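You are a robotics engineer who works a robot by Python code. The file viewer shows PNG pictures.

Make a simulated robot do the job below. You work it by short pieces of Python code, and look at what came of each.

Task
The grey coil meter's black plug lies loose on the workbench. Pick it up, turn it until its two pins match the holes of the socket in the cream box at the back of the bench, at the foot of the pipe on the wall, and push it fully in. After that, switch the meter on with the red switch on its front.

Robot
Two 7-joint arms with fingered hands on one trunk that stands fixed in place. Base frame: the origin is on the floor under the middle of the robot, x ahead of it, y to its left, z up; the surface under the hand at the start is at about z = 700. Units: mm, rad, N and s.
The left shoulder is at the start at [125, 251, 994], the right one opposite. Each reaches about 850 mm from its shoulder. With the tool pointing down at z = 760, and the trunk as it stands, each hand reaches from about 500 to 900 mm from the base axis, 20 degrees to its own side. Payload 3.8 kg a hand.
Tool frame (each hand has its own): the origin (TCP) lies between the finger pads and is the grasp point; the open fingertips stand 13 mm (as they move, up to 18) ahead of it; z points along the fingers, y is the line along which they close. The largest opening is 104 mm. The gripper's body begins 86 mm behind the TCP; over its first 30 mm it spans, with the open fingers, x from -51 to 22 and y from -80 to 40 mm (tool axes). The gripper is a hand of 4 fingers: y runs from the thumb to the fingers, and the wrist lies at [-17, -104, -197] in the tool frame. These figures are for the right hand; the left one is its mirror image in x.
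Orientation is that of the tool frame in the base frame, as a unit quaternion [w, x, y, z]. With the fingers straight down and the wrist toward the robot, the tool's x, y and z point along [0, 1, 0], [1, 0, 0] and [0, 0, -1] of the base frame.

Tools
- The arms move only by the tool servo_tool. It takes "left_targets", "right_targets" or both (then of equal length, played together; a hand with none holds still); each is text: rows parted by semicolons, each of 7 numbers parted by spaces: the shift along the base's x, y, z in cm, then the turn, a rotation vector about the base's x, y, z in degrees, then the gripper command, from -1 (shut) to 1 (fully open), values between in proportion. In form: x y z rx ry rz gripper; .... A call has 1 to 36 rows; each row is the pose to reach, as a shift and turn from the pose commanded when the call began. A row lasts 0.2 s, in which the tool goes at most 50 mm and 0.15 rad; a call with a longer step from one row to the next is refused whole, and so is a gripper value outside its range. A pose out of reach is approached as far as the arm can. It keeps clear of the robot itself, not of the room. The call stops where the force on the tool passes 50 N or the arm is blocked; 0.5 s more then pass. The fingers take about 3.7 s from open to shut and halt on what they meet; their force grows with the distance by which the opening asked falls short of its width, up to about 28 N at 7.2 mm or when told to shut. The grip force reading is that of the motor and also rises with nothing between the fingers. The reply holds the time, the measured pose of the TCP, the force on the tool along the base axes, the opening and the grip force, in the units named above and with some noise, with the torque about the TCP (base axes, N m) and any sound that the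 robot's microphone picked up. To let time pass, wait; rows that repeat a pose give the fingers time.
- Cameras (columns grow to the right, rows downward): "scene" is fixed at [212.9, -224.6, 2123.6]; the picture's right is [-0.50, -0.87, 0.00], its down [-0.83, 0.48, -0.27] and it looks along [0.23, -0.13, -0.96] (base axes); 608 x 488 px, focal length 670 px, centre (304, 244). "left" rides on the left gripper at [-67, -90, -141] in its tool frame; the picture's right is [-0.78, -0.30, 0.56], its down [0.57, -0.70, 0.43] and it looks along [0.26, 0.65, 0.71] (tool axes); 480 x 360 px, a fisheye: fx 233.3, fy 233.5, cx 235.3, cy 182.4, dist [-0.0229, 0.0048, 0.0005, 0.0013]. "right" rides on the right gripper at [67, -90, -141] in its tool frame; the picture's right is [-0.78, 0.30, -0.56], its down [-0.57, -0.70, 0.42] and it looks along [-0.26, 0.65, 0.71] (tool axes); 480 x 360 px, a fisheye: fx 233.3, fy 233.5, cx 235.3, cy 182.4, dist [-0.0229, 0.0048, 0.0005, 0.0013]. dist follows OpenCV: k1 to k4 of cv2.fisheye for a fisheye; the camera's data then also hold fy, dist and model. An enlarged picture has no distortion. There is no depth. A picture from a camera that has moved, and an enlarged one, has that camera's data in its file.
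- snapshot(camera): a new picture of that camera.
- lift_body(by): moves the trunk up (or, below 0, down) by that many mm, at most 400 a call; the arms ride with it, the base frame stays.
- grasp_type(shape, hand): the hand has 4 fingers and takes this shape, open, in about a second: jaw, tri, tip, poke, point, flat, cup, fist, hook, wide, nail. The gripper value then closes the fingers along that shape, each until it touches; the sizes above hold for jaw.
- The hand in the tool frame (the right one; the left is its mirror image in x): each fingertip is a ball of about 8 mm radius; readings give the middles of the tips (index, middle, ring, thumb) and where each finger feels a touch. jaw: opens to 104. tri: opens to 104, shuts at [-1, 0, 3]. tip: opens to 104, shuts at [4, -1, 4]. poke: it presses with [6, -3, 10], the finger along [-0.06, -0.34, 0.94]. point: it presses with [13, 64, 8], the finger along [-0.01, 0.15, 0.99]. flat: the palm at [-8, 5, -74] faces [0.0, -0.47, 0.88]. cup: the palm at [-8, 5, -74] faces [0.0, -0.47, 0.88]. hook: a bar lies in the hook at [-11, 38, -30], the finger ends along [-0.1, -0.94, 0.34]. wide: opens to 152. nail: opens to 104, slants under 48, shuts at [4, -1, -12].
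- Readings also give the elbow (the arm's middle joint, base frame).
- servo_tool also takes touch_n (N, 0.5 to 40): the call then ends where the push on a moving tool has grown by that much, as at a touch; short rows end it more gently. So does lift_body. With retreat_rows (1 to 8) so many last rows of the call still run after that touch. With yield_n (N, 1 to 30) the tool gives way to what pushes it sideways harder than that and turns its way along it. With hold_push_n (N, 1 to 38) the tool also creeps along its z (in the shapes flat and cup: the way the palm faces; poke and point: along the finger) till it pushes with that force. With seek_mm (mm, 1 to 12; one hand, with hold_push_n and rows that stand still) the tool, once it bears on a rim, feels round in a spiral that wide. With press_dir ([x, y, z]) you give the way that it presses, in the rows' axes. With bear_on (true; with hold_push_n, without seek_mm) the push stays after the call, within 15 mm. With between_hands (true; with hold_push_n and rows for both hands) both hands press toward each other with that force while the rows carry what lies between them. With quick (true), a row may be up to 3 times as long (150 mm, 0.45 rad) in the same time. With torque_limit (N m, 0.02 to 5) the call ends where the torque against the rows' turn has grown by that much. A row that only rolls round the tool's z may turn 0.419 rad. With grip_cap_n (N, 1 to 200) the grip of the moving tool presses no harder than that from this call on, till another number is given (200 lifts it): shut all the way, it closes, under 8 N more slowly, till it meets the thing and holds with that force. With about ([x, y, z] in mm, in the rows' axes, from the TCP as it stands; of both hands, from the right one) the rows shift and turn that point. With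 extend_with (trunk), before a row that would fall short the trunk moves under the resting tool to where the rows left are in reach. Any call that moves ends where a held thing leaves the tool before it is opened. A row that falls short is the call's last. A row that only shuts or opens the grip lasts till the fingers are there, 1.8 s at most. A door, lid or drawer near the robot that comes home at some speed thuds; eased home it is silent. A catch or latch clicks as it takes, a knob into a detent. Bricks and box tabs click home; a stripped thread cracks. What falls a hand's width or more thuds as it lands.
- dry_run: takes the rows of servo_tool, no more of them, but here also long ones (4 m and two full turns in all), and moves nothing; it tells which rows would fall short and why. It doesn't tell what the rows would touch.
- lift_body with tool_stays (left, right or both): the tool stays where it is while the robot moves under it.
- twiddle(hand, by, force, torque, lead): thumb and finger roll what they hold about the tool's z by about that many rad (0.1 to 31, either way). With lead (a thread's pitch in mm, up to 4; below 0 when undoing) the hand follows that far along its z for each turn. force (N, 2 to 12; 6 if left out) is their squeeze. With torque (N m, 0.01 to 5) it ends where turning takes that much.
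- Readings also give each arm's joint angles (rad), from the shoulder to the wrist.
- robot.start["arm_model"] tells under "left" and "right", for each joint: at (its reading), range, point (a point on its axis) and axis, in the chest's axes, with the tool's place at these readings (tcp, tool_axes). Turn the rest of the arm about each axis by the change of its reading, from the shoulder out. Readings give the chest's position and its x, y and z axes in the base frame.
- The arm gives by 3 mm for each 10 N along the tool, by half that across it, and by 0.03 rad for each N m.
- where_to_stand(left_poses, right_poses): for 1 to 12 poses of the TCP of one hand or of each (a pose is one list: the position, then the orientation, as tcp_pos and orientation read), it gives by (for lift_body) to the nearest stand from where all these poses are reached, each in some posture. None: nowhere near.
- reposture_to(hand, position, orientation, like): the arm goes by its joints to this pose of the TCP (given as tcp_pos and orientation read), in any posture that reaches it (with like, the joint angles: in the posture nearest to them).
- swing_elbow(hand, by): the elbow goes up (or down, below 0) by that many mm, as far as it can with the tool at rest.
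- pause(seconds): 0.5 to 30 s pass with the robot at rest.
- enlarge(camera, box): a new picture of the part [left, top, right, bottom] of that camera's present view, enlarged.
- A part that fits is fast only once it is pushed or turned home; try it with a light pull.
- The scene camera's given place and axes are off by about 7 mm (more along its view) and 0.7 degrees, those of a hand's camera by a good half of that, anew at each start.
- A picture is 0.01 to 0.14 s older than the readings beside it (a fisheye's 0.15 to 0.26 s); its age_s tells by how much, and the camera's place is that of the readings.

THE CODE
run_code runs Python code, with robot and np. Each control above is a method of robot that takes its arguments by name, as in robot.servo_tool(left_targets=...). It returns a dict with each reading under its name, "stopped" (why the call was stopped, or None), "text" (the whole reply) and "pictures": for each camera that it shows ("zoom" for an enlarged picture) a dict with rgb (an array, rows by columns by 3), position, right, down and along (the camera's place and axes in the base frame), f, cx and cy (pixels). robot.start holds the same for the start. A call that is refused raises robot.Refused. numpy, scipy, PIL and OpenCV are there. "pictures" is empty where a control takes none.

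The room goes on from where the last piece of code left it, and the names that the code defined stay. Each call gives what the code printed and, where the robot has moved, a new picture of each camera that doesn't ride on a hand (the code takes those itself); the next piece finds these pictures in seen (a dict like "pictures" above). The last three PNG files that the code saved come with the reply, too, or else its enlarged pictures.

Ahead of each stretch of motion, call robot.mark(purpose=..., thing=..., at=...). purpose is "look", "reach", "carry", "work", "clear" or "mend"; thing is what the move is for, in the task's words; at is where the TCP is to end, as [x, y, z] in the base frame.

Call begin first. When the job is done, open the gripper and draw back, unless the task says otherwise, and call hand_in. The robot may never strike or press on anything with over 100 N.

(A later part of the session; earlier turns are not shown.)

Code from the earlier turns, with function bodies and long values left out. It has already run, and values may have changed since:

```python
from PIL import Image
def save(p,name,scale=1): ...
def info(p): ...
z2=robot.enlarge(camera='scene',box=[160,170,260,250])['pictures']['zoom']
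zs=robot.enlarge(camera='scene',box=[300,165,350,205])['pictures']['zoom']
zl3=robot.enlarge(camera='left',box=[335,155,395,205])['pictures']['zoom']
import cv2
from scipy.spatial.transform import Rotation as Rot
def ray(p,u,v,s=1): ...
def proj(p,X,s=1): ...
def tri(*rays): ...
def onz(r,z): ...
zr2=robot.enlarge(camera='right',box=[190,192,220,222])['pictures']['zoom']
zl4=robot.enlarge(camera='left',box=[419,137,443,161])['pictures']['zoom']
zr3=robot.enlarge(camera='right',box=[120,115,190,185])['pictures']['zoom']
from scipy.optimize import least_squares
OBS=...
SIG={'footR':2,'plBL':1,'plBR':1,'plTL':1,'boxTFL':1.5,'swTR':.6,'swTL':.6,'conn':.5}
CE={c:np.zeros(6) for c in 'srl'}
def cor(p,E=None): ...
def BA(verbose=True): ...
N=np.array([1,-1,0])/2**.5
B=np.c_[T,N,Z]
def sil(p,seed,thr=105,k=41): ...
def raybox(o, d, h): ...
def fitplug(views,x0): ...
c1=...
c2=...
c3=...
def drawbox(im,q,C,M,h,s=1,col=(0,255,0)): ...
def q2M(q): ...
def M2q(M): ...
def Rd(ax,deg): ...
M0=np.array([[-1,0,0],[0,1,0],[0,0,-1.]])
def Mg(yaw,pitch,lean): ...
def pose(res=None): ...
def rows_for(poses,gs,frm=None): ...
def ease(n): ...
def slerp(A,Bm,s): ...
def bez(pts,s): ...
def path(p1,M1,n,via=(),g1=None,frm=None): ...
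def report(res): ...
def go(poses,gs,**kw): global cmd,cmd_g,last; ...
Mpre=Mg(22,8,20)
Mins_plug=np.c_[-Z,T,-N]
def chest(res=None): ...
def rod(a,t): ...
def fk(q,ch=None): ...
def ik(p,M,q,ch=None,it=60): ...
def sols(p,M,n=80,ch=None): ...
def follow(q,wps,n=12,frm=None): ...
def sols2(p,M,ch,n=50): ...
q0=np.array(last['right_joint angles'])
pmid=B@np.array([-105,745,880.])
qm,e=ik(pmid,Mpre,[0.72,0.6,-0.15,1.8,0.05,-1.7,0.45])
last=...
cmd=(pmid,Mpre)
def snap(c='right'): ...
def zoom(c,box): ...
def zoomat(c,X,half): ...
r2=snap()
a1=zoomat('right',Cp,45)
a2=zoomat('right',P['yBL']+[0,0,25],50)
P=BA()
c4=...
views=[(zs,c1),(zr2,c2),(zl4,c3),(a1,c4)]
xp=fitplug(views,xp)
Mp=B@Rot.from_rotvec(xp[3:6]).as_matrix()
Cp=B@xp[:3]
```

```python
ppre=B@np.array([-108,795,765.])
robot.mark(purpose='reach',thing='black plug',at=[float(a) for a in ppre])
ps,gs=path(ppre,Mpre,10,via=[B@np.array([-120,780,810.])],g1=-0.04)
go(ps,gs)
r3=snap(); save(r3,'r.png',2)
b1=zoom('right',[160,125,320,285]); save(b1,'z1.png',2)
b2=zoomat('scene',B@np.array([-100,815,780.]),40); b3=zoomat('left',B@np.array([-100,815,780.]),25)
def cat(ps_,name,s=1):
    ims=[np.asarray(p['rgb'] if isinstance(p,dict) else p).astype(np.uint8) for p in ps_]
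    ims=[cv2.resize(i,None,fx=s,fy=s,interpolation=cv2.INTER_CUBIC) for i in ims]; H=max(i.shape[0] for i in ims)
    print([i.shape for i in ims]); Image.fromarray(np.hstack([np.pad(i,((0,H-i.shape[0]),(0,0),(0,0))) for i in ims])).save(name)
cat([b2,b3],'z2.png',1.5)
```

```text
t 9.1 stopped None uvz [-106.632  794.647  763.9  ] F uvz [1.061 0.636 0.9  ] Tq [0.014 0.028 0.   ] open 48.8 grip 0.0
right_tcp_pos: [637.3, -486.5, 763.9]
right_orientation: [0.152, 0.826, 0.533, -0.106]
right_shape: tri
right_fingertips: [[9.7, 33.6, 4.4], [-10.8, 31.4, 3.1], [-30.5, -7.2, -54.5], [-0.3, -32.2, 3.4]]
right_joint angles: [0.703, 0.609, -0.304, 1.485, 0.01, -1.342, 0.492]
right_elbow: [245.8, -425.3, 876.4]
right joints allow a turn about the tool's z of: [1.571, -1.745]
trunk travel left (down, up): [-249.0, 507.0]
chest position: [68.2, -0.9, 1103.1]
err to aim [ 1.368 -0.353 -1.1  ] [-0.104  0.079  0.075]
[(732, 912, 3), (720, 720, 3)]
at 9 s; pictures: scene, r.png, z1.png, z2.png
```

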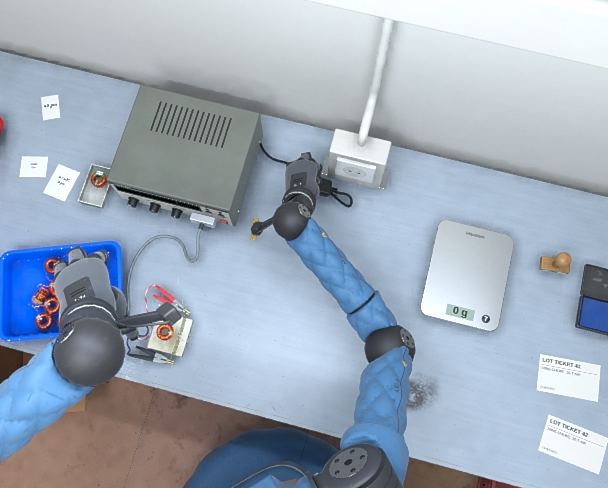

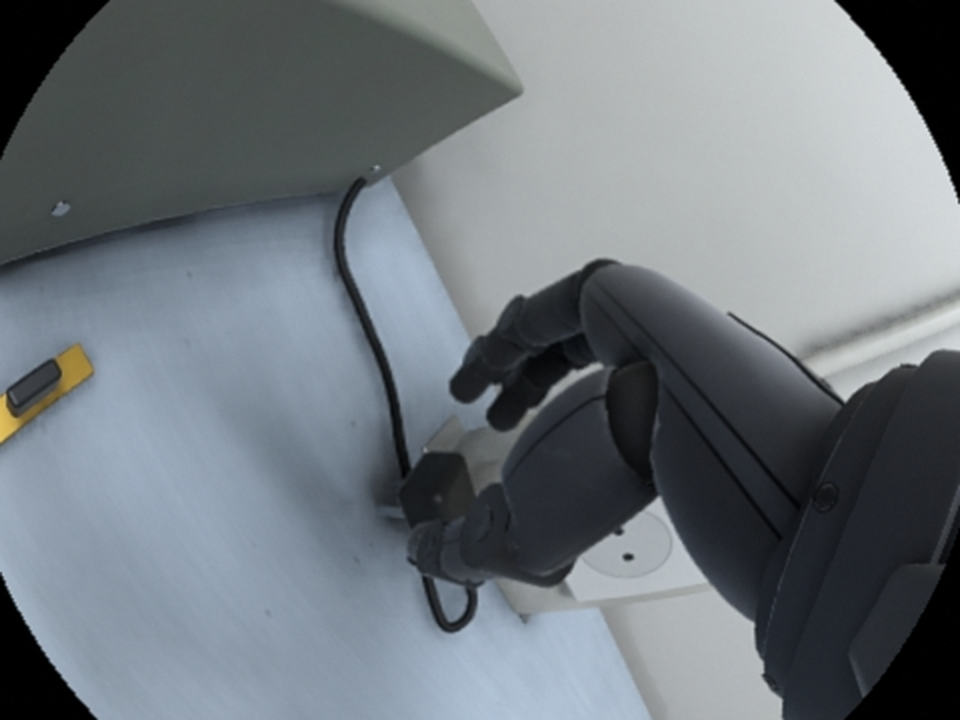

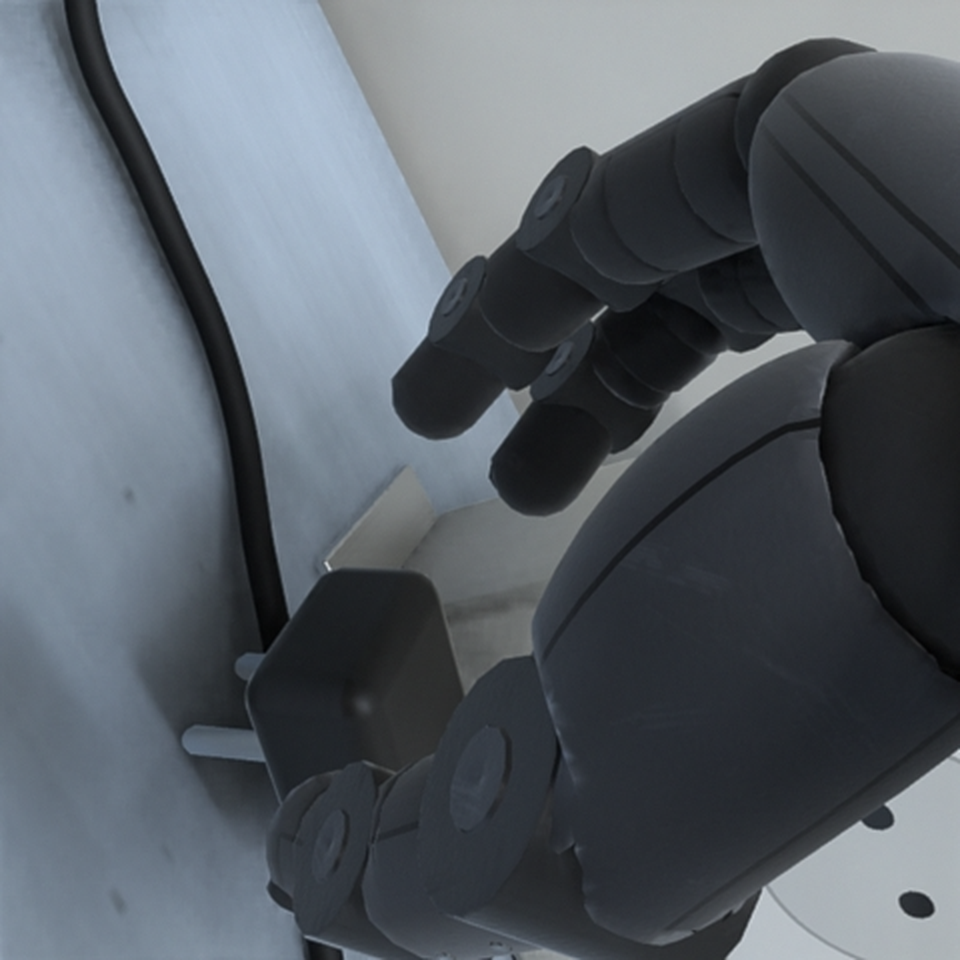

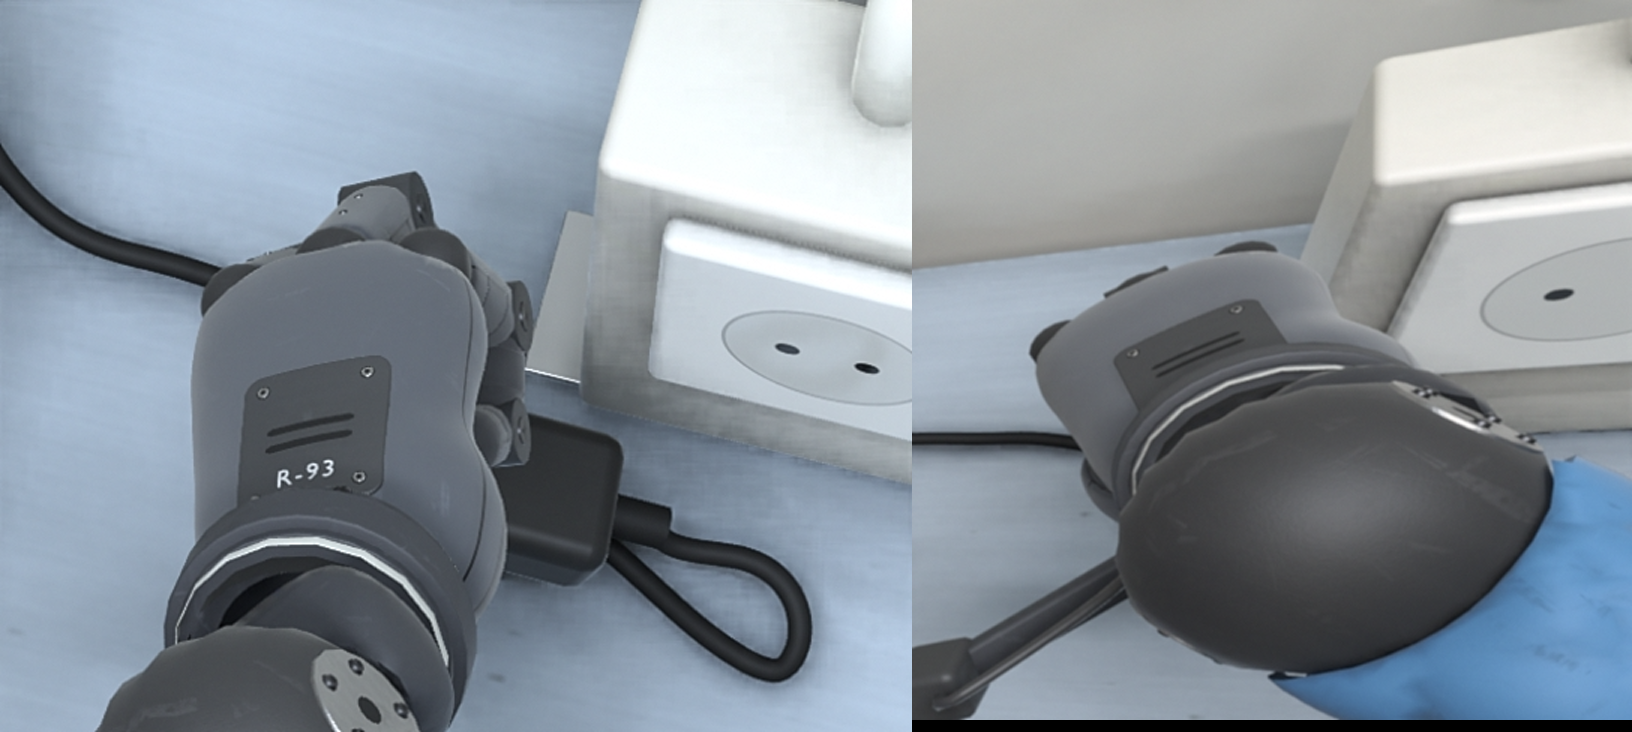

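```python
OBS['spA'].append((b1,129,494,2));OBS['spB'].append((b1,117,901,2));OBS['holeR'].append((b1,916,905,2));OBS['pin'].append((b1,198,741,2));OBS['screw'].append((r3,60,208,2));OBS['spC'].append((r3,189,274,2))
pt,Mt=pose(); tips=np.array(last['right_fingertips'])
print('tips pred',proj(cor(b1),pt+tips@Mt.T,2))
FIX=[(b1,438,394,2,pt+Mt@tips[0]),(b1,535,470,2,pt+Mt@tips[1])]
def BA(verbose=True):
    names=list(OBS)
    X0=[tri(*[ray(cor(p),u,v,s) for p,u,v,s in OBS[n]])[0] for n in names]
    x0=np.r_[np.concatenate([CE[c] for c in 'srl']),np.ravel(X0)]
    def f(x):
        E={c:x[6*i:6*i+6] for i,c in enumerate('srl')}; P=dict(zip(names,x[18:].reshape(-1,3)))
        res=[];cache={}
        def rr(p,u,v,s):
            if id(p) not in cache: cache[id(p)]=cor(p,E)
            return ray(cache[id(p)],u,v,s)
        for n in names:
            for ob in OBS[n]: o,d=rr(*ob); res+=list(np.cross(P[n]-o,d)/SIG.get(n,0.35))
        for *ob,X in FIX: o,d=rr(*ob); res+=list(np.cross(X-o,d)/.6)
        res+=list(E['s'][:3]/[4,4,8])+list(E['s'][3:]/0.007)
        for c in 'rl': res+=list(E[c][:3]/[2.3,2.3,3])+list(E[c][3:]/0.004)
        res+=[(P['spA'][2]-P['spB'][2])/.2,(P['spC'][2]-P['spB'][2])/.2,(P['holeL'][2]-P['holeR'][2])/.2,(P['yFL'][2]-P['yBR'][2])/.3]
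        return np.array(res)
    sol=least_squares(f,x0,x_scale='jac',loss='soft_l1',f_scale=2)
    for i,c in enumerate('srl'): CE[c]=sol.x[6*i:6*i+6]
    P=dict(zip(names,sol.x[18:].reshape(-1,3)))
    sd=np.sqrt(np.diag(np.linalg.inv(sol.jac.T@sol.jac)))[18:].reshape(-1,3)
    for c in 'srl': print(c,CE[c][:3],np.degrees(CE[c][3:]))
    for n,s_ in zip(names,sd):
        if verbose is True or n in verbose: print(n,'uvz',B.T@P[n],'sd',s_.round(1),[round(float(np.linalg.norm(np.cross(P[n]-o,d))),1) for o,d in [ray(cor(p),u,v,s) for p,u,v,s in OBS[n]]])
    return P
P=BA(['holeL','holeR','spA','spB','pin','boxTFL','plBL','screw'])
xp=fitplug(views,xp); print(xp[:3],np.degrees(xp[3:6]),2*xp[6:9],xp[9])
Mp=B@Rot.from_rotvec(xp[3:6]).as_matrix(); Cp=B@xp[:3]
def onplane(r,X,n): o,d=r; return o+d*((X-o)@n)/(d@n)
J={}
for n,(p,u,v,s,x) in {'iDIP':(b1,456,296,2,18),'iPIP':(b1,550,198,2,20),'mDIP':(b1,562,357,2,-3),'mPIP':(b2,420,207,1.5,-20),'rPIP':(b2,523,320,1.5,-42),'rDIP':(b2,520,430,1.5,-40),'rMCP':(b2,435,265,1.5,-33)}.items():
    J[n]=Mt.T@(onplane(ray(cor(p),u,v,s),pt+Mt[:,0]*x,Mt[:,0])-pt); print(n,J[n])
print('rMCP',Mt.T@(tri(ray(cor(b2),435,265,1.5),ray(cor(b3),1243-912,262,1.5))[0]-pt))
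zt=P['spB'][2]
print('box foot', B.T@onz(ray(cor(b1),438,517,2),zt+2), B.T@onz(ray(cor(a1),700,610,2),zt), B.T@onz(ray(cor(a1),820,810,2),zt))
print('cord',[(B.T@onz(ray(cor(b1),u,v,2),zt+3)).round() for u,v in[(245,450),(272,630)]])
```

```text
tips pred [[438.613 378.151]
 [537.245 455.712]
 [892.022 633.768]
 [347.948 795.399]]
s [ 4.228  3.923 -8.996] [-0.339 -0.1    0.232]
r [ 2.64  -1.813 -0.952] [-0.111 -0.13   0.26 ]
l [-3.041 -0.122 -1.044] [ 0.095 -0.151  0.201]
holeL uvz [-28.496 833.815 795.115] sd [0.6 0.9 0.8] [0.3, 0.1, 0.3, 0.0]
holeR uvz [ -9.403 833.827 795.105] sd [0.6 0.9 0.7] [0.1, 0.0, 0.2, 0.1, 0.2]
spA uvz [-129.806  812.445  701.08 ] sd [0.7 1.1 0.9] [0.2, 0.1, 0.1, 0.8, 0.6]
spB uvz [-80.044 769.242 701.06 ] sd [0.7 1.1 0.9] [0.4, 0.2, 0.3, 0.5, 0.7]
screw uvz [-243.    702.54  742.36] sd [1.  1.1 1.2] [0.2, 0.2, 0.1, 0.5, 0.3]
plBL uvz [-59.601 835.825 755.166] sd [1.  1.4 1.8] [0.3, 0.5, 0.3, 0.3]
boxTFL uvz [-77.459 845.285 847.251] sd [2.  1.9 3.3] [0.2, 0.3, 0.4]
pin uvz [-89.11  796.118 703.384] sd [0.8 1.2 1.3] [0.1, 0.2, 0.5, 0.6, 0.3]
rms 0.32714987557467673
[-81.563 806.709 730.448] [-2.547 16.17   4.858] [39.674 35.333 23.517] 5.646128757724495
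iDIP [18.    40.905 -8.8  ]
iPIP [ 20.     42.648 -34.615]
mDIP [-3.    44.161 -8.682]
mPIP [-20.     51.889 -38.387]
rPIP [-42.     19.929 -42.124]
rDIP [-40.     -6.799 -49.483]
rMCP [-33.     27.937 -76.071]
rMCP [-34.715  26.659 -83.301]
box foot [-78.782 892.882 703.06 ] [-21.962 842.106 701.06 ] [ 23.112 842.662 701.06 ]
cord [array([-123.,  842.,  704.]), array([-93., 824., 704.])]
at 9 s; pictures: none, as the robot has not moved
```

```python
FIX=[(b1,440,386,2,pt+Mt@tips[0]),(b1,537,464,2,pt+Mt@tips[1])]
P=BA(['holeL','holeR','spA','spB','pin','boxTFL','plBL','screw'])
xp=fitplug(views,xp); print(xp[:3],np.degrees(xp[3:6]),2*xp[6:9],xp[9])
xp[3]=np.radians(-1.2)
Mp=B@Rot.from_rotvec(xp[3:6]).as_matrix(); Cp=B@xp[:3]
zt=P['spB'][2]; uL=(B.T@onz(ray(cor(b1),438,517,2),zt+2))[0]; vF=(B.T@onz(ray(cor(a1),700,610,2),zt))[1]; H=B.T@(P['holeL']+P['holeR'])/2; print(uL,vF,H)
def sdbox(X,c,h,r):
    q=np.abs(X-c)-(np.array(h)-r); return np.linalg.norm(np.maximum(q,0),axis=1)+np.minimum(q.max(1),0)-r
def sd_sock(X):
    return np.minimum(sdbox(X,[H[0],vF+28,770],[H[0]-uL+1,28,80],3),sdbox(X,[H[0],H[1]+10,H[2]],[42,10,42],2))
def hand(op):
    d=(48.8-op)/2
    it=np.array([9.5,33.6-d,4.4]);mt=np.array([-10.8,31.4-d,3.1]);th=np.array([-.3,-32.2+d,3.4])
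    md=np.array([-11,44-d*.85,-8.5]);mp_=np.array([-11,52-d*.5,-38]);mm=np.array([-11,30,-80])
    ch=[(mt,md,8,8.7),(md,mp_,8.7,9.7),(mp_,mm,9.7,12),(np.array([-33,20,-42]),np.array([-35,27,-80]),10,12),(np.array([-33,20,-42]),np.array([-32,-7,-44]),10,9),(np.array([-35,27,-80]),np.array([-37,-10,-105]),12,14)]
    X=np.array([a+(b-a)*s for a,b,_,_ in ch for s in np.linspace(0,1,5)]);R=np.array([ra+(rb-ra)*s for _,_,ra,rb in ch for s in np.linspace(0,1,5)])
    return np.array([it,mt,th]),X,R
def grasp(lean,dl,ph,off):
    M=Mp@Rd('z',dl)@Rd('x',ph)@Rd('y',-lean)@M0
    return Cp+Mp@np.array(off,float)-M@np.array([-.4,0,3.6]),M
def clear(p,M,op):
    t,X,R=hand(op); c=sd_sock((p+X@M.T)@B)-R; tp=(p+t@M.T-Cp)@Mp
    return c.reshape(-1,5).min(1).round(1),(sdbox(tp,0,xp[6:9],xp[9])-8).round(1),tp
for lean,dl,ph,off in [(30,8,0,(-5,-1,1)),(30,8,5,(-5,-1,0)),(36,8,0,(-5,-1,0)),(36,5,0,(-5,-1,0)),(36,8,0,(-3,-1,0)),(36,10,0,(-3,-1,0)),(40,8,0,(-3,-1,0)),(33,10,0,(-3,-1,0)),(30,10,0,(-3,-1,0)),(33,10,-3,(-3,-1,1)),(33,12,0,(-2,-1,0))]:
    p,M=grasp(lean,dl,ph,off); a,b,_=clear(p,M,43); tp=clear(p,M,35)[2]
    print(lean,dl,ph,off,'box',a,'plug',b,'contacts xz',tp[:,[0,2]].round(1).tolist())
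```

```text
s [ 4.452  3.998 -8.415] [-0.365 -0.082  0.244]
r [ 2.364 -0.719 -0.753] [-0.111 -0.142  0.266]
l [-2.4    0.261 -0.958] [ 0.079 -0.125  0.221]
holeL uvz [-27.679 833.43  794.429] sd [0.6 0.9 0.7] [0.3, 0.1, 0.3, 0.0]
holeR uvz [ -8.587 833.438 794.42 ] sd [0.6 0.9 0.7] [0.1, 0.1, 0.1, 0.1, 0.2]
spA uvz [-128.962  812.039  700.426] sd [0.7 1.1 0.9] [0.2, 0.2, 0.1, 0.8, 0.6]
spB uvz [-79.214 768.845 700.406] sd [0.7 1.  0.9] [0.4, 0.1, 0.3, 0.5, 0.7]
screw uvz [-242.196  702.225  741.602] sd [1.  1.1 1.2] [0.2, 0.2, 0.1, 0.5, 0.3]
plBL uvz [-58.772 835.429 754.488] sd [1.  1.4 1.8] [0.3, 0.5, 0.3, 0.3]
boxTFL uvz [-76.65  844.961 846.496] sd [2.  1.9 3.3] [0.2, 0.3, 0.4]
pin uvz [-88.276 795.714 702.733] sd [0.8 1.2 1.3] [0.1, 0.2, 0.4, 0.6, 0.3]
rms 0.32537266423819505
[-80.731 806.311 729.78 ] [-2.565 16.159  4.843] [39.664 35.325 23.507] 5.638608719175739
-77.95793328740538 841.679736402846 [-18.133 833.434 794.425]
30 8 0 (-5, -1, 1) box [-2.1 -0.7  7.  -1.9  1.5 -1.9] plug [2.9 2.8 4.4] contacts xz [[-16.8, -4.6], [0.3, 6.6], [-1.7, 1.1]]
30 8 5 (-5, -1, 0) box [-2.5 -1.8  5.2  4.   4.   5.8] plug [3.3 2.3 4.3] contacts xz [[-16.9, -3.3], [0.3, 7.7], [-1.7, -2.1]]
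36 8 0 (-5, -1, 0) box [-0.9  1.  11.6  3.3  5.5  3.6] plug [2.9 2.7 4.4] contacts xz [[-16.2, -6.5], [-0.4, 6.5], [-1.7, 0.1]]
36 5 0 (-5, -1, 0) box [-2.6 -1.   9.3  1.9  5.3  1.9] plug [3.3 2.4 4.5] contacts xz [[-14.8, -6.5], [1.0, 6.5], [-3.0, 0.1]]
36 8 0 (-3, -1, 0) box [-2.7 -0.9  9.7  2.4  5.2  2.5] plug [2.7 2.7 4.4] contacts xz [[-14.2, -6.5], [1.6, 6.5], [0.3, 0.1]]
36 10 0 (-3, -1, 0) box [-1.6  0.5 11.2  3.4  5.6  3.6] plug [2.3 2.8 4.2] contacts xz [[-15.1, -6.5], [0.7, 6.5], [1.2, 0.1]]
40 8 0 (-3, -1, 0) box [-2.1  0.2 12.6  5.4  6.2  7.3] plug [2.8 2.7 4.4] contacts xz [[-13.7, -7.0], [1.2, 7.1], [0.3, 0.1]]
33 10 0 (-3, -1, 0) box [-2.1 -0.3  9.1  0.6  3.2  0.6] plug [2.3 2.9 4.2] contacts xz [[-15.4, -6.1], [1.1, 6.1], [1.2, 0.1]]
30 10 0 (-3, -1, 0) box [-2.6 -1.   6.9 -1.4  0.6 -1.4] plug [2.3 2.9 4.2] contacts xz [[-15.7, -5.6], [1.4, 5.6], [1.2, 0.1]]
33 10 -3 (-3, -1, 1) box [-2.   0.3 10.  -2.9  2.  -2.9] plug [2.  3.1 4.2] contacts xz [[-15.3, -6.5], [1.0, 5.8], [1.2, 2.4]]
33 12 0 (-2, -1, 0) box [-1.9  0.1  9.6  1.2  3.   1.2] plug [1.8 3.  4. ] contacts xz [[-15.2, -6.1], [1.2, 6.1], [3.1, 0.1]]
at 9 s; pictures: none, as the robot has not moved
```

```python
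pg,Mgr=grasp(36,8,1.5,(-4.5,-2.3,0)); print(B.T@pg,clear(pg,Mgr,44.5)[:2])
p1=pg+B@np.array([-8,0.8,5.])
ps,gs=path(p1,Mgr,8,via=[B@np.array([-108,808,757.])],g1=-0.12)
cl=[clear(p,M,52*(g+1)-1.1) for (p,M),g in zip(ps,gs)]
for (p,M),c in zip(ps,cl): print((B.T@p).round(1),c[0].min(),c[1])
if min(c[0].min() for c in cl)>3 and min(c[1].min() for c in cl)>2:
    robot.mark(purpose='reach',thing='black plug',at=[float(a) for a in pg])
    go(ps,gs)
    d1=zoom('right',[180,150,310,300]); save(d1,'z1.png',2)
    d2=zoomat('scene',B@np.array([-85,820,750.]),28); d3=zoomat('left',B@np.array([-85,815,750.]),18); cat([d2,d3],'z2.png',1.5)
    print(clear(*pose(),last['right_opening']))
```

```text
[-86.364 803.144 734.3  ] (array([-1.2,  0.2, 10.5,  5.9,  7.6,  6. ]), array([2.4, 2. , 6.4]))
[-108.   796.1  764.3] 24.1 [27.3 21.7 17.6]
[-107.7  798.6  762.3] 21.5 [25.9 20.1 14.6]
[-106.6  801.5  759. ] 18.1 [23.5 17.6 10.7]
[-104.6  803.7  754.6] 14.6 [20.1 14.1  7. ]
[-101.6  804.8  749.5] 11.4 [16.  10.1  4.4]
[-98.3 804.8 744.6] 9.2 [11.8  6.7  4. ]
[-95.5 804.3 740.8] 6.7 [8.3 4.6 4.6]
[-94.4 803.9 739.3] 5.6 [7.1 3.9 5.1]
t 11.0 stopped None uvz [-94.328 804.405 738.5  ] F uvz [-0.141  1.273  0.   ] Tq [-0.007 -0.007 -0.04 ] open 47.0 grip 0.1
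right_tcp_pos: [635.5, -502.1, 738.5]
right_orientation: [0.107, 0.866, 0.468, -0.138]
right_shape: tri
right_fingertips: [[9.8, 31.1, 4.4], [-11.4, 31.6, 4.5], [-30.5, -7.2, -54.5], [-0.3, -32.2, 3.4]]
right_joint angles: [0.778, 0.55, -0.304, 1.304, -0.04, -1.401, 0.557]
right_elbow: [266.3, -411.5, 883.3]
right joints allow a turn about the tool's z of: [1.047, -1.571]
trunk travel left (down, up): [-249.0, 507.0]
chest position: [68.2, -0.9, 1103.1]
err to aim [ 0.036  0.46  -0.8  ] [0.054 0.015 0.125]
[(732, 912, 3), (720, 720, 3)]
(array([ 5.1,  8.5, 18.7,  7.7,  7.8,  9.7]), array([8.4, 5.4, 5.7]), array([[-25.306,  31.074,  -3.729],
       [ -9.443,  30.773,   9.19 ],
       [ -8.961, -31.393,   1.141]]))
at 11 s; pictures: scene, z1.png, z2.png
```

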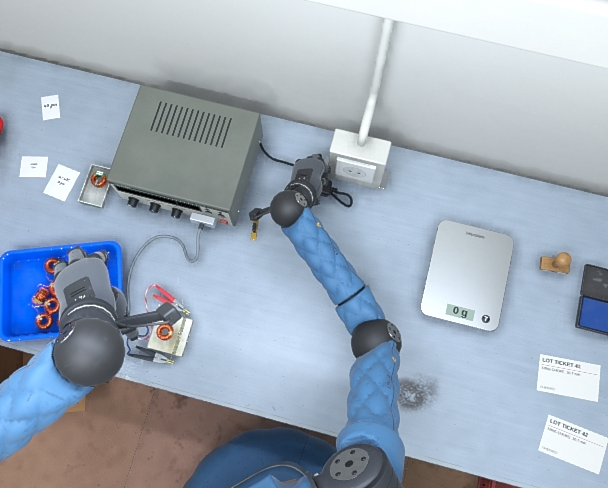

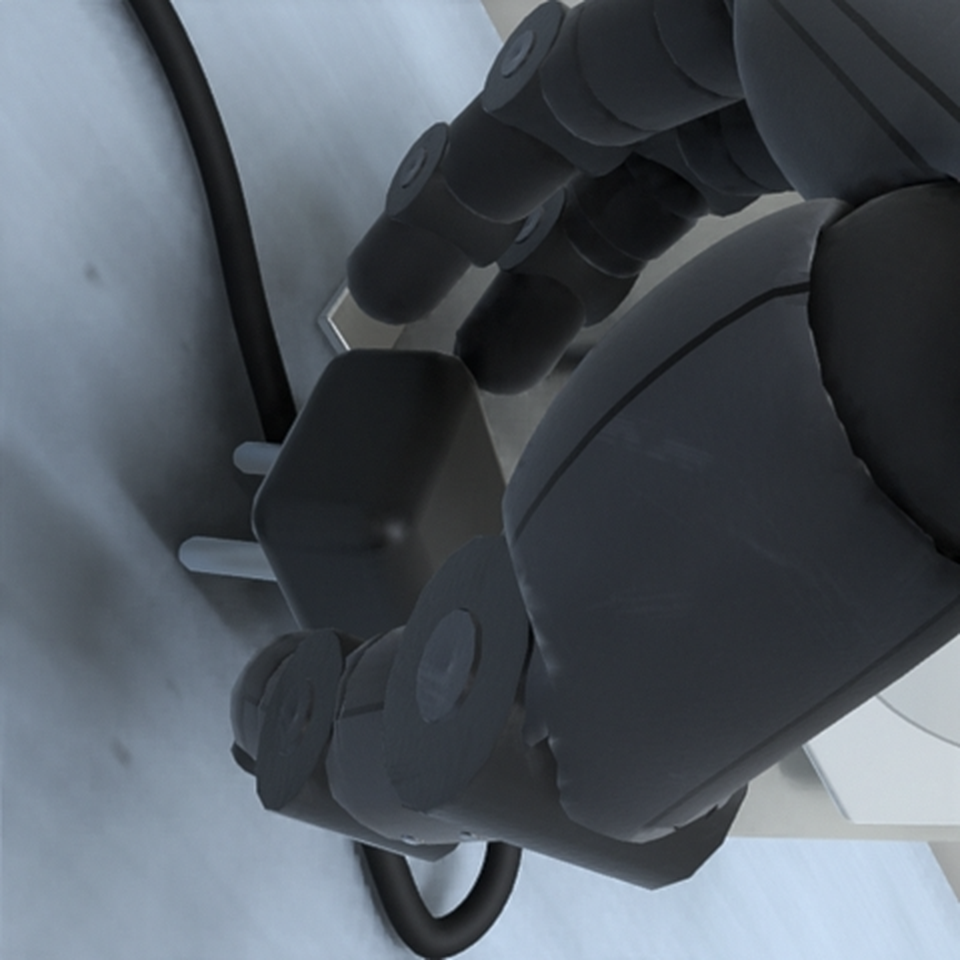

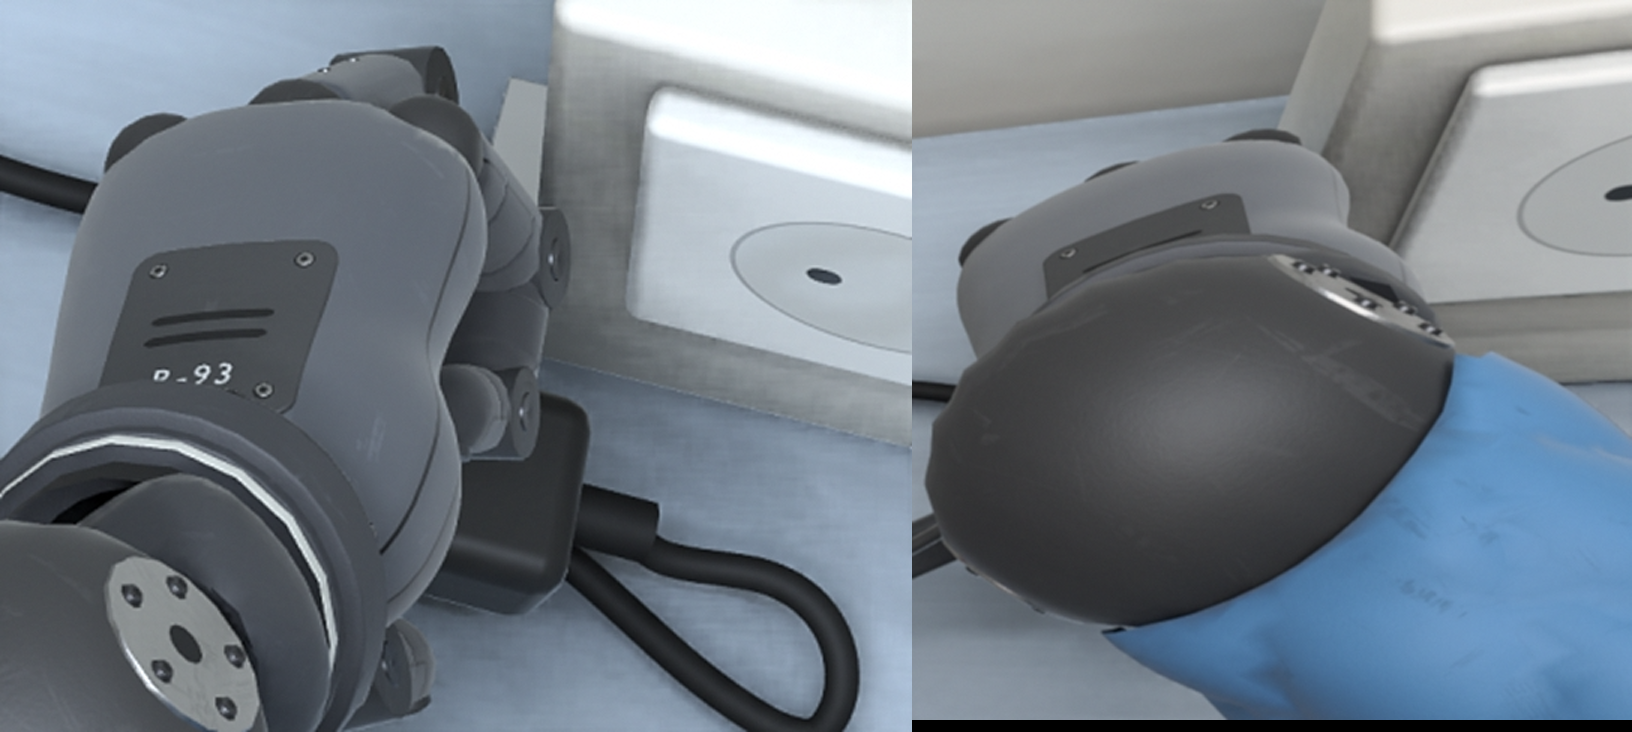

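```python
c5=(np.array([(253,515),(262,482),(290,428),(325,368),(352,350),(400,349),(440,352),(465,368),(485,425),(500,470),(262,548),(290,608)],float)-.5)/2
def plugres(p,c,C,M):
    q=cor(p); d=np.array([ray(q,u,v)[1] for u,v in c]); return raybox(M.T@(q['position']-C),d@M,xp[6:9]-xp[9])-xp[9]
print(plugres(d1,c5,Cp,Mp))
print(proj(cor(d1),Cp+np.array([[0,-9.5,-28.4],[0,9.5,-28.4]])@Mp.T,2), proj(cor(d1),np.array([P['spA'],P['spB']]),2))
pt,Mt=pose(); tips=np.array(last['right_fingertips']); print(proj(cor(d1),pt+tips@Mt.T,2))
for off in [(-4.5,-2.3,0),(-4.5,-3.5,0)]:
    p,M=grasp(36,8,1.5,off); print(clear(p,M,49)[0],clear(p,M,45)[0],((p+tips@M.T-Cp)@Mp)[[0,1,3]])
```

```text
[ 0.334  0.994  1.05   0.667  0.69   0.843  0.558 -0.135 -0.582 -0.544  0.009  0.16 ]
[[200.407 562.055]
 [252.931 464.872]] [[ 93.932 277.841]
 [123.917 760.618]]
[[392.397 257.693]
 [500.303 332.252]
 [873.428 515.575]
 [300.7   686.801]]
[-1.7  0.6 10.8  5.9  7.6  6. ] [-1.3  0.2 10.5  5.9  7.6  6. ] [[-16.557  27.576  -5.826]
 [  0.461  30.145   6.563]
 [ -0.216 -34.206  -0.74 ]]
[-1.3  0.5 10.7  7.   8.2  7. ] [-0.8  0.1 10.4  7.   8.2  7. ] [[-16.557  26.376  -5.826]
 [  0.461  28.945   6.563]
 [ -0.216 -35.406  -0.74 ]]
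at 11 s; pictures: none, as the robot has not moved
```

```python
pg,Mgr=grasp(36,8,1.5,(-4.7,-3.0,0.3))
robot.mark(purpose='reach',thing='black plug',at=[float(a) for a in pg])
ps,gs=path(pg,Mgr,4,g1=-0.17)
for i,g in enumerate([-0.23,-0.29,-0.35,-0.42]): ps.append((pg+Mp[:,1]*min(1.8,0.7*(i+1)),Mgr)); gs.append(g)
ps.append(ps[-1]); gs.append(-1)
go(ps,gs,grip_cap_n=20)
e1=zoom('right',[180,150,310,300]); save(e1,'z1.png',2)
e2=zoomat('scene',B@np.array([-85,820,750.]),28); save(e2,'z2.png')
```

```text
t 13.7 stopped None uvz [-87.469 802.92  735.2  ] F uvz [-3.111 -0.141  0.1  ] Tq [ 0.049 -0.035  0.11 ] open 30.7 grip 20.0
right_tcp_pos: [629.6, -505.9, 735.2]
right_orientation: [0.107, 0.866, 0.469, -0.139]
right_mean force: [1.7, 1.59, 0.03]
right_shape: tri
right_fingertips: [[8.7, 25.4, 4.1], [-10.8, 25.0, 3.7], [-30.3, -5.9, -62.3], [0.1, -21.4, 3.3]]
right_touch: [[8.8, 19.7, 3.1], [-10.6, 19.3, 3.3], -, [-0.4, -16.5, 2.7]]
right_joint angles: [0.761, 0.56, -0.295, 1.311, -0.035, -1.391, 0.557]
right_elbow: [263.5, -415.6, 880.6]
right joints allow a turn about the tool's z of: [1.222, -1.571]
trunk travel left (down, up): [-249.0, 507.0]
chest position: [68.4, -0.8, 1103.1]
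err to aim [-0.902 -1.314  0.566] [ 0.002 -0.09   0.212]
at 14 s; pictures: scene, z1.png, z2.png
```

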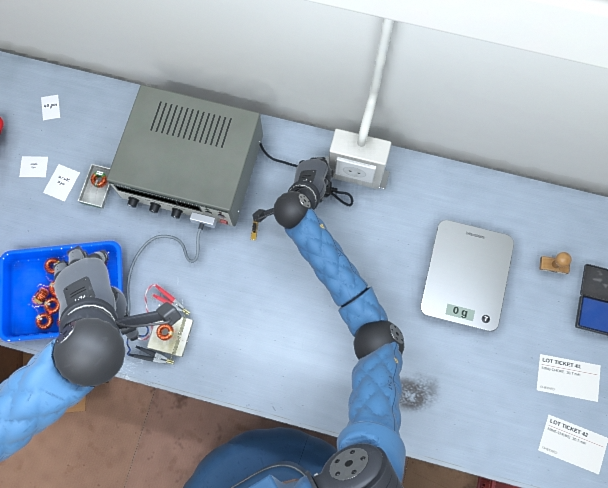

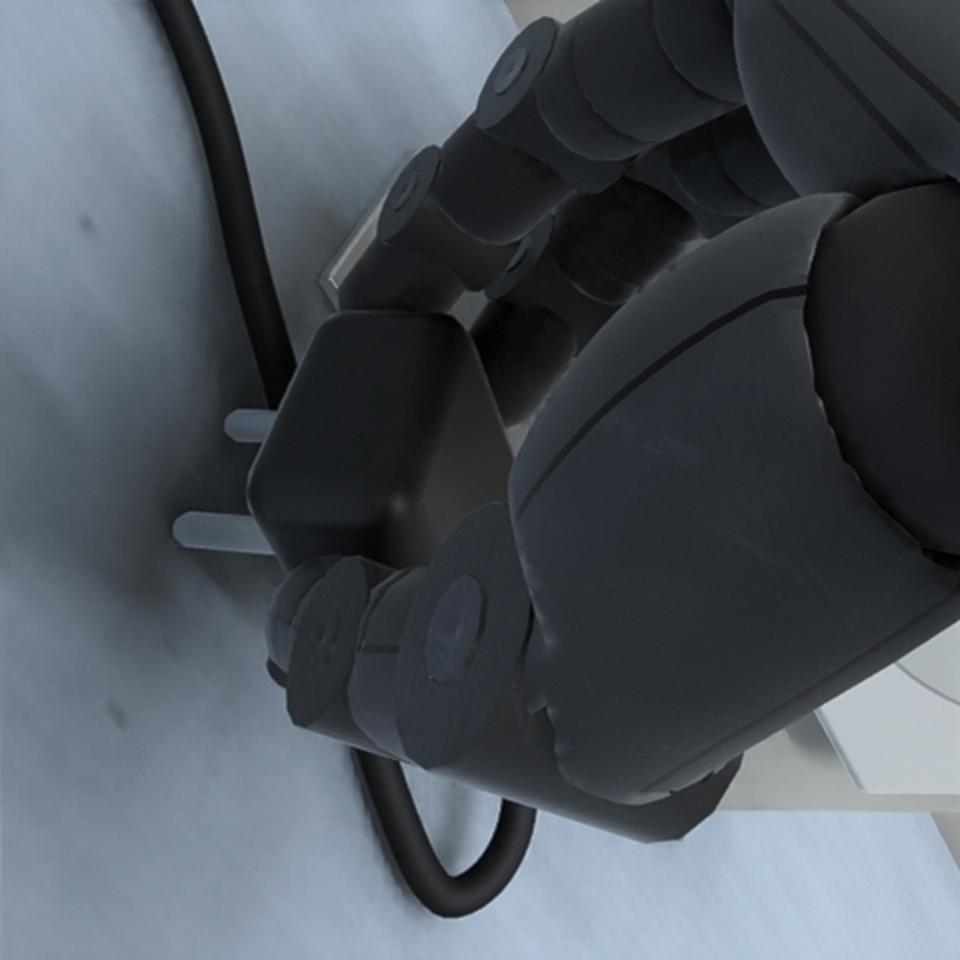

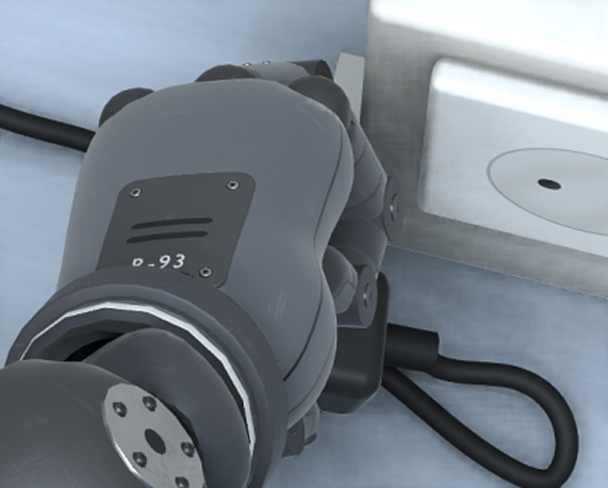

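```python
HS=np.array([19.6,17.5,11.6]); RR=5.6
def fitpose(C0,M0_,sils=(),tipobs=(),axobs=(),prior=(3,.15)):
    S=[(cor(p)['position'],np.array([ray(cor(p),u,v,s)[1] for u,v in c])) for p,c,s in sils]
    Tp=[(ray(cor(p),u,v,s),y) for p,u,v,s,y in tipobs]; Ax=[(ray(cor(p),u,v,s),y) for p,u,v,s,y in axobs]
    def f(x):
        M=M0_@Rot.from_rotvec(x[3:]).as_matrix(); C=C0+M0_@x[:3]; res=[]
        for o,d in S: res+=list((raybox(M.T@(o-C),d@M,HS-RR)-RR)/.3)
        for (o,d),y in Tp: res+=list(np.cross(C+M@[0,y,-28.2]-o,d)/.2)
        for (o,d),y in Ax: n=np.cross(d,M[:,2]); res.append((C+M[:,1]*y-o)@n/np.linalg.norm(n)/.15)
        return np.r_[res,x[:3]/prior[0],x[3:]/prior[1]]
    s=least_squares(f,np.zeros(6),x_scale=[1,1,1,.03,.03,.03]); sd=np.sqrt(np.diag(np.linalg.inv(s.jac.T@s.jac)))
    print('change',s.x[:3],np.degrees(s.x[3:]),'rms',np.sqrt(np.mean(s.fun**2)).round(2),'sd',sd[:3],np.degrees(sd[3:]))
    return C0+M0_@s.x[:3],M0_@Rot.from_rotvec(s.x[3:]).as_matrix()
ce=[(247,495),(255,460),(285,390),(313,332),(340,311),(390,310),(440,313),(463,330),(487,390),(505,437),(255,520),(280,563)]
C1,M1=fitpose(Cp,Mp,[(e1,ce,2)],[(e1,192,529,2,-9.5),(e1,241,425,2,9.5)],[(e1,250,534,2,-9.5),(e1,265,426,2,9.5)])
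pt,Mt=pose(); Ch=Mt.T@(C1-pt); Mh=Mt.T@M1; tips=np.array(last['right_fingertips'])
print(Ch,Mh,((pt+tips@Mt.T-C1)@M1)[[0,1,3]])
def tool_for(C,Mpl): M=Mpl@Mh.T; return C-M@Ch,M
Hb=B@H
pI,MI=tool_for(Hb-N*(30.6+14),Mins_plug); print(B.T@pI,B.T@MI)
n=18; ps=[]
for i,s in enumerate(ease(n)):
    sr=np.clip((i+1-3)/(n-3),0,1); sr=0.5*sr+0.5*sr*sr*(3-2*sr)
    ps.append((bez([cmd[0],B@np.array([-100,775,790.]),B@np.array([-50,745,800.]),pI],s),slerp(cmd[1],MI,sr)))
for p,M in ps:
    C=p+M@Ch; pins_=C+np.array([[0,-9.5,-28.4],[0,9.5,-28.4]])@(M@Mh).T
    print((B.T@p).round(),clear(p,M,35)[0].min(),(sd_sock(pins_@B)-2.4).round(1),'cam',(B.T@(p+M@[67,-90,-141])).round())
print(robot.dry_run(right_targets=rows_for(ps+[(pI+N*35,MI)],[-1]*(n+1)))['text'])
follow(np.array(last['right_joint angles']),ps[5::6]+[(pI+N*35,MI)]);
```

```text
change [-1.263 -1.048  1.794] [-0.869 -0.492  4.356] rms 0.31 sd [0.509 0.522 0.397] [0.394 0.419 0.669]
[-4.926  0.748  5.387] [[-0.812 -0.031 -0.583]
 [-0.067  0.997  0.041]
 [ 0.58   0.072 -0.812]] [[-13.458  24.067  -5.891]
 [  2.171  24.235   5.782]
 [ -3.812 -22.384  -2.14 ]]
[-19.418 787.364 801.498] [[-0.031  0.997  0.072]
 [ 0.583 -0.041  0.812]
 [ 0.812  0.067 -0.58 ]]
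[-87. 803. 736.] 0.1 [45.4 28.5] cam [-175.  686.  841.]
[-88. 801. 740.] 1.8 [47.8 30.8] cam [-176.  684.  845.]
[-89. 798. 746.] 4.2 [51.3 34.4] cam [-177.  681.  851.]
[-89. 793. 754.] 5.7 [55.  37.6] cam [-179.  677.  858.]
[-88. 788. 761.] 7.7 [58.7 40.8] cam [-181.  674.  865.]
[-86. 783. 769.] 10.9 [61.9 43.4] cam [-182.  671.  873.]
[-82. 777. 776.] 14.2 [63.2 45.4] cam [-181.  669.  881.]
[-76. 773. 783.] 21.6 [62.5 44.4] cam [-179.  668.  888.]
[-69. 769. 788.] 31.0 [60.6 42.4] cam [-175.  668.  895.]
[-62. 767. 793.] 38.0 [56.9 40. ] cam [-169.  671.  901.]
[-54. 766. 796.] 43.7 [51.7 37.8] cam [-162.  675.  906.]
[-46. 768. 798.] 47.8 [45.7 34.9] cam [-155.  680.  912.]
[-38. 771. 799.] 49.5 [39.4 30.9] cam [-147.  687.  916.]
[-32. 775. 800.] 48.3 [32.6 26.2] cam [-140.  695.  921.]
[-26. 779. 801.] 46.3 [25.8 21.5] cam [-133.  702.  924.]
[-23. 783. 801.] 44.2 [20.  17.4] cam [-128.  709.  927.]
[-20. 786. 801.] 42.8 [15.7 14.6] cam [-124.  713.  930.]
[-19. 787. 801.] 42.8 [13.8 13.8] cam [-121.  716.  932.]
every row is in reach
right fingertips at the last pose, as now bent (base frame): [[583.0, -591.0, 808.0], [574.0, -583.0, 792.0], [554.0, -513.0, 813.0], [613.0, -555.0, 798.0]]
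[ 0.67  0.54 -0.22  1.53 -0.19 -1.52  0.83] 0.0 elbow [117. 462. 864.]
[ 0.5   0.36 -0.07  1.69 -0.69 -1.63  1.65] 0.001 elbow [106. 405. 821.]
[ 0.62  0.21  0.04  1.45 -0.97 -1.67  2.36] 0.001 elbow [ 50. 399. 825.]
[ 0.71  0.24  0.05  1.29 -0.94 -1.6   2.4 ] 0.0 elbow [ 41. 423. 843.]
at 14 s; pictures: scene
```

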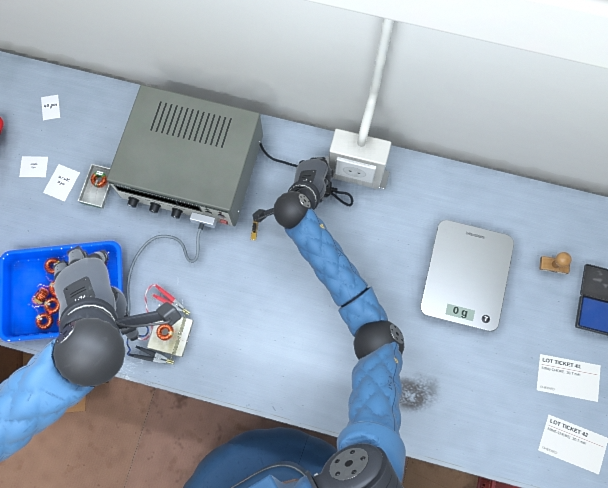

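```python
robot.mark(purpose='carry',thing='black plug',at=[float(a) for a in pI])
go(ps,[-1]*len(ps))
f1=zoom('right',[180,150,310,300]); save(f1,'z1.png',2)
f2=zoomat('scene',Hb-N*25,25); f3=zoomat('left',Hb-N*25,14); cat([f2,f3],'z2.png',1.5)
f4=zoom('right',[140,185,260,295]); save(f4,'z3.png',2)
```

```text
Traceback (most recent call last):
  File "code23", line 3, in <module>
    go(ps,[-1]*len(ps))
    ~~^^^^^^^^^^^^^^^^^
  File "code9", line 31, in go
    last=robot.servo_tool(right_targets=rows_for(poses,gs),**kw)
Refused: row 8 steps farther than a row can; nothing moved
at 14 s; pictures: scene
```

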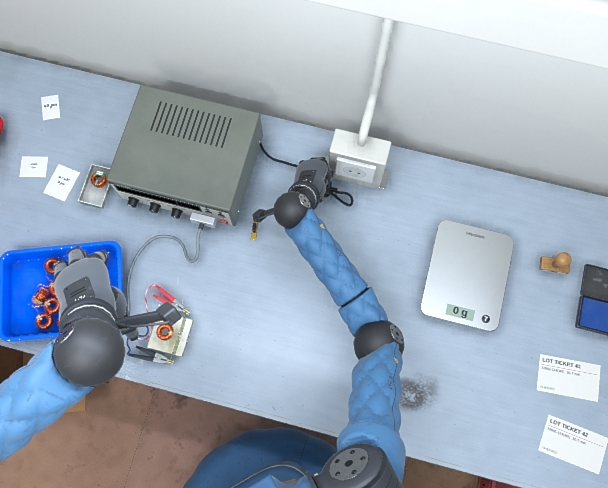

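```python
ang=np.linalg.norm(Rot.from_matrix(MI@cmd[1].T).as_rotvec()); n=4+int(np.ceil(ang*1.25/.135)); print(ang,n); ps=[]
for i,s in enumerate(ease(n)):
    sr=np.clip((i+1-4)/(n-4),0,1); sr=0.5*sr+0.5*sr*sr*(3-2*sr)
    ps.append((bez([cmd[0],B@np.array([-100,775,790.]),B@np.array([-50,745,800.]),pI],s),slerp(cmd[1],MI,sr)))
robot.mark(purpose='carry',thing='black plug',at=[float(a) for a in pI])
go(ps,[-1]*len(ps))
f1=zoom('right',[180,150,310,300]); save(f1,'z1.png',2)
f2=zoomat('scene',Hb-N*25,25); f3=zoomat('left',Hb-N*25,14); cat([f2,f3],'z2.png',1.5)
f4=zoom('right',[160,195,240,275]); save(f4,'z3.png',2)
```

```text
2.055735898761157 24
t 18.9 stopped None uvz [-19.658 786.303 800.5  ] F uvz [0.071 0.212 0.1  ] Tq [-0.021 -0.049  0.   ] open 30.7 grip 19.6
right_tcp_pos: [569.9, -542.1, 800.5]
right_orientation: [0.211, 0.82, -0.342, 0.409]
right_shape: tri
right_fingertips: [[8.7, 25.4, 4.1], [-11.3, 24.5, 4.2], [-30.3, -5.2, -63.4], [0.1, -21.4, 3.3]]
right_touch: [[9.3, 19.9, 4.4], [-11.4, 19.7, 2.9], -, [0.0, -16.6, 3.6]]
right_joint angles: [0.609, 0.208, 0.038, 1.466, -0.967, -1.677, 2.361]
right_elbow: [247.2, -318.1, 822.6]
right joints allow a turn about the tool's z of: [3.84, -3.142]
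trunk travel left (down, up): [-249.0, 507.0]
chest position: [68.4, -0.1, 1100.8]
err to aim [-0.24  -1.061 -0.998] [0.206 0.026 0.115]
[(732, 912, 3), (720, 720, 3)]
at 19 s; pictures: scene, z1.png, z2.png, z3.png
```

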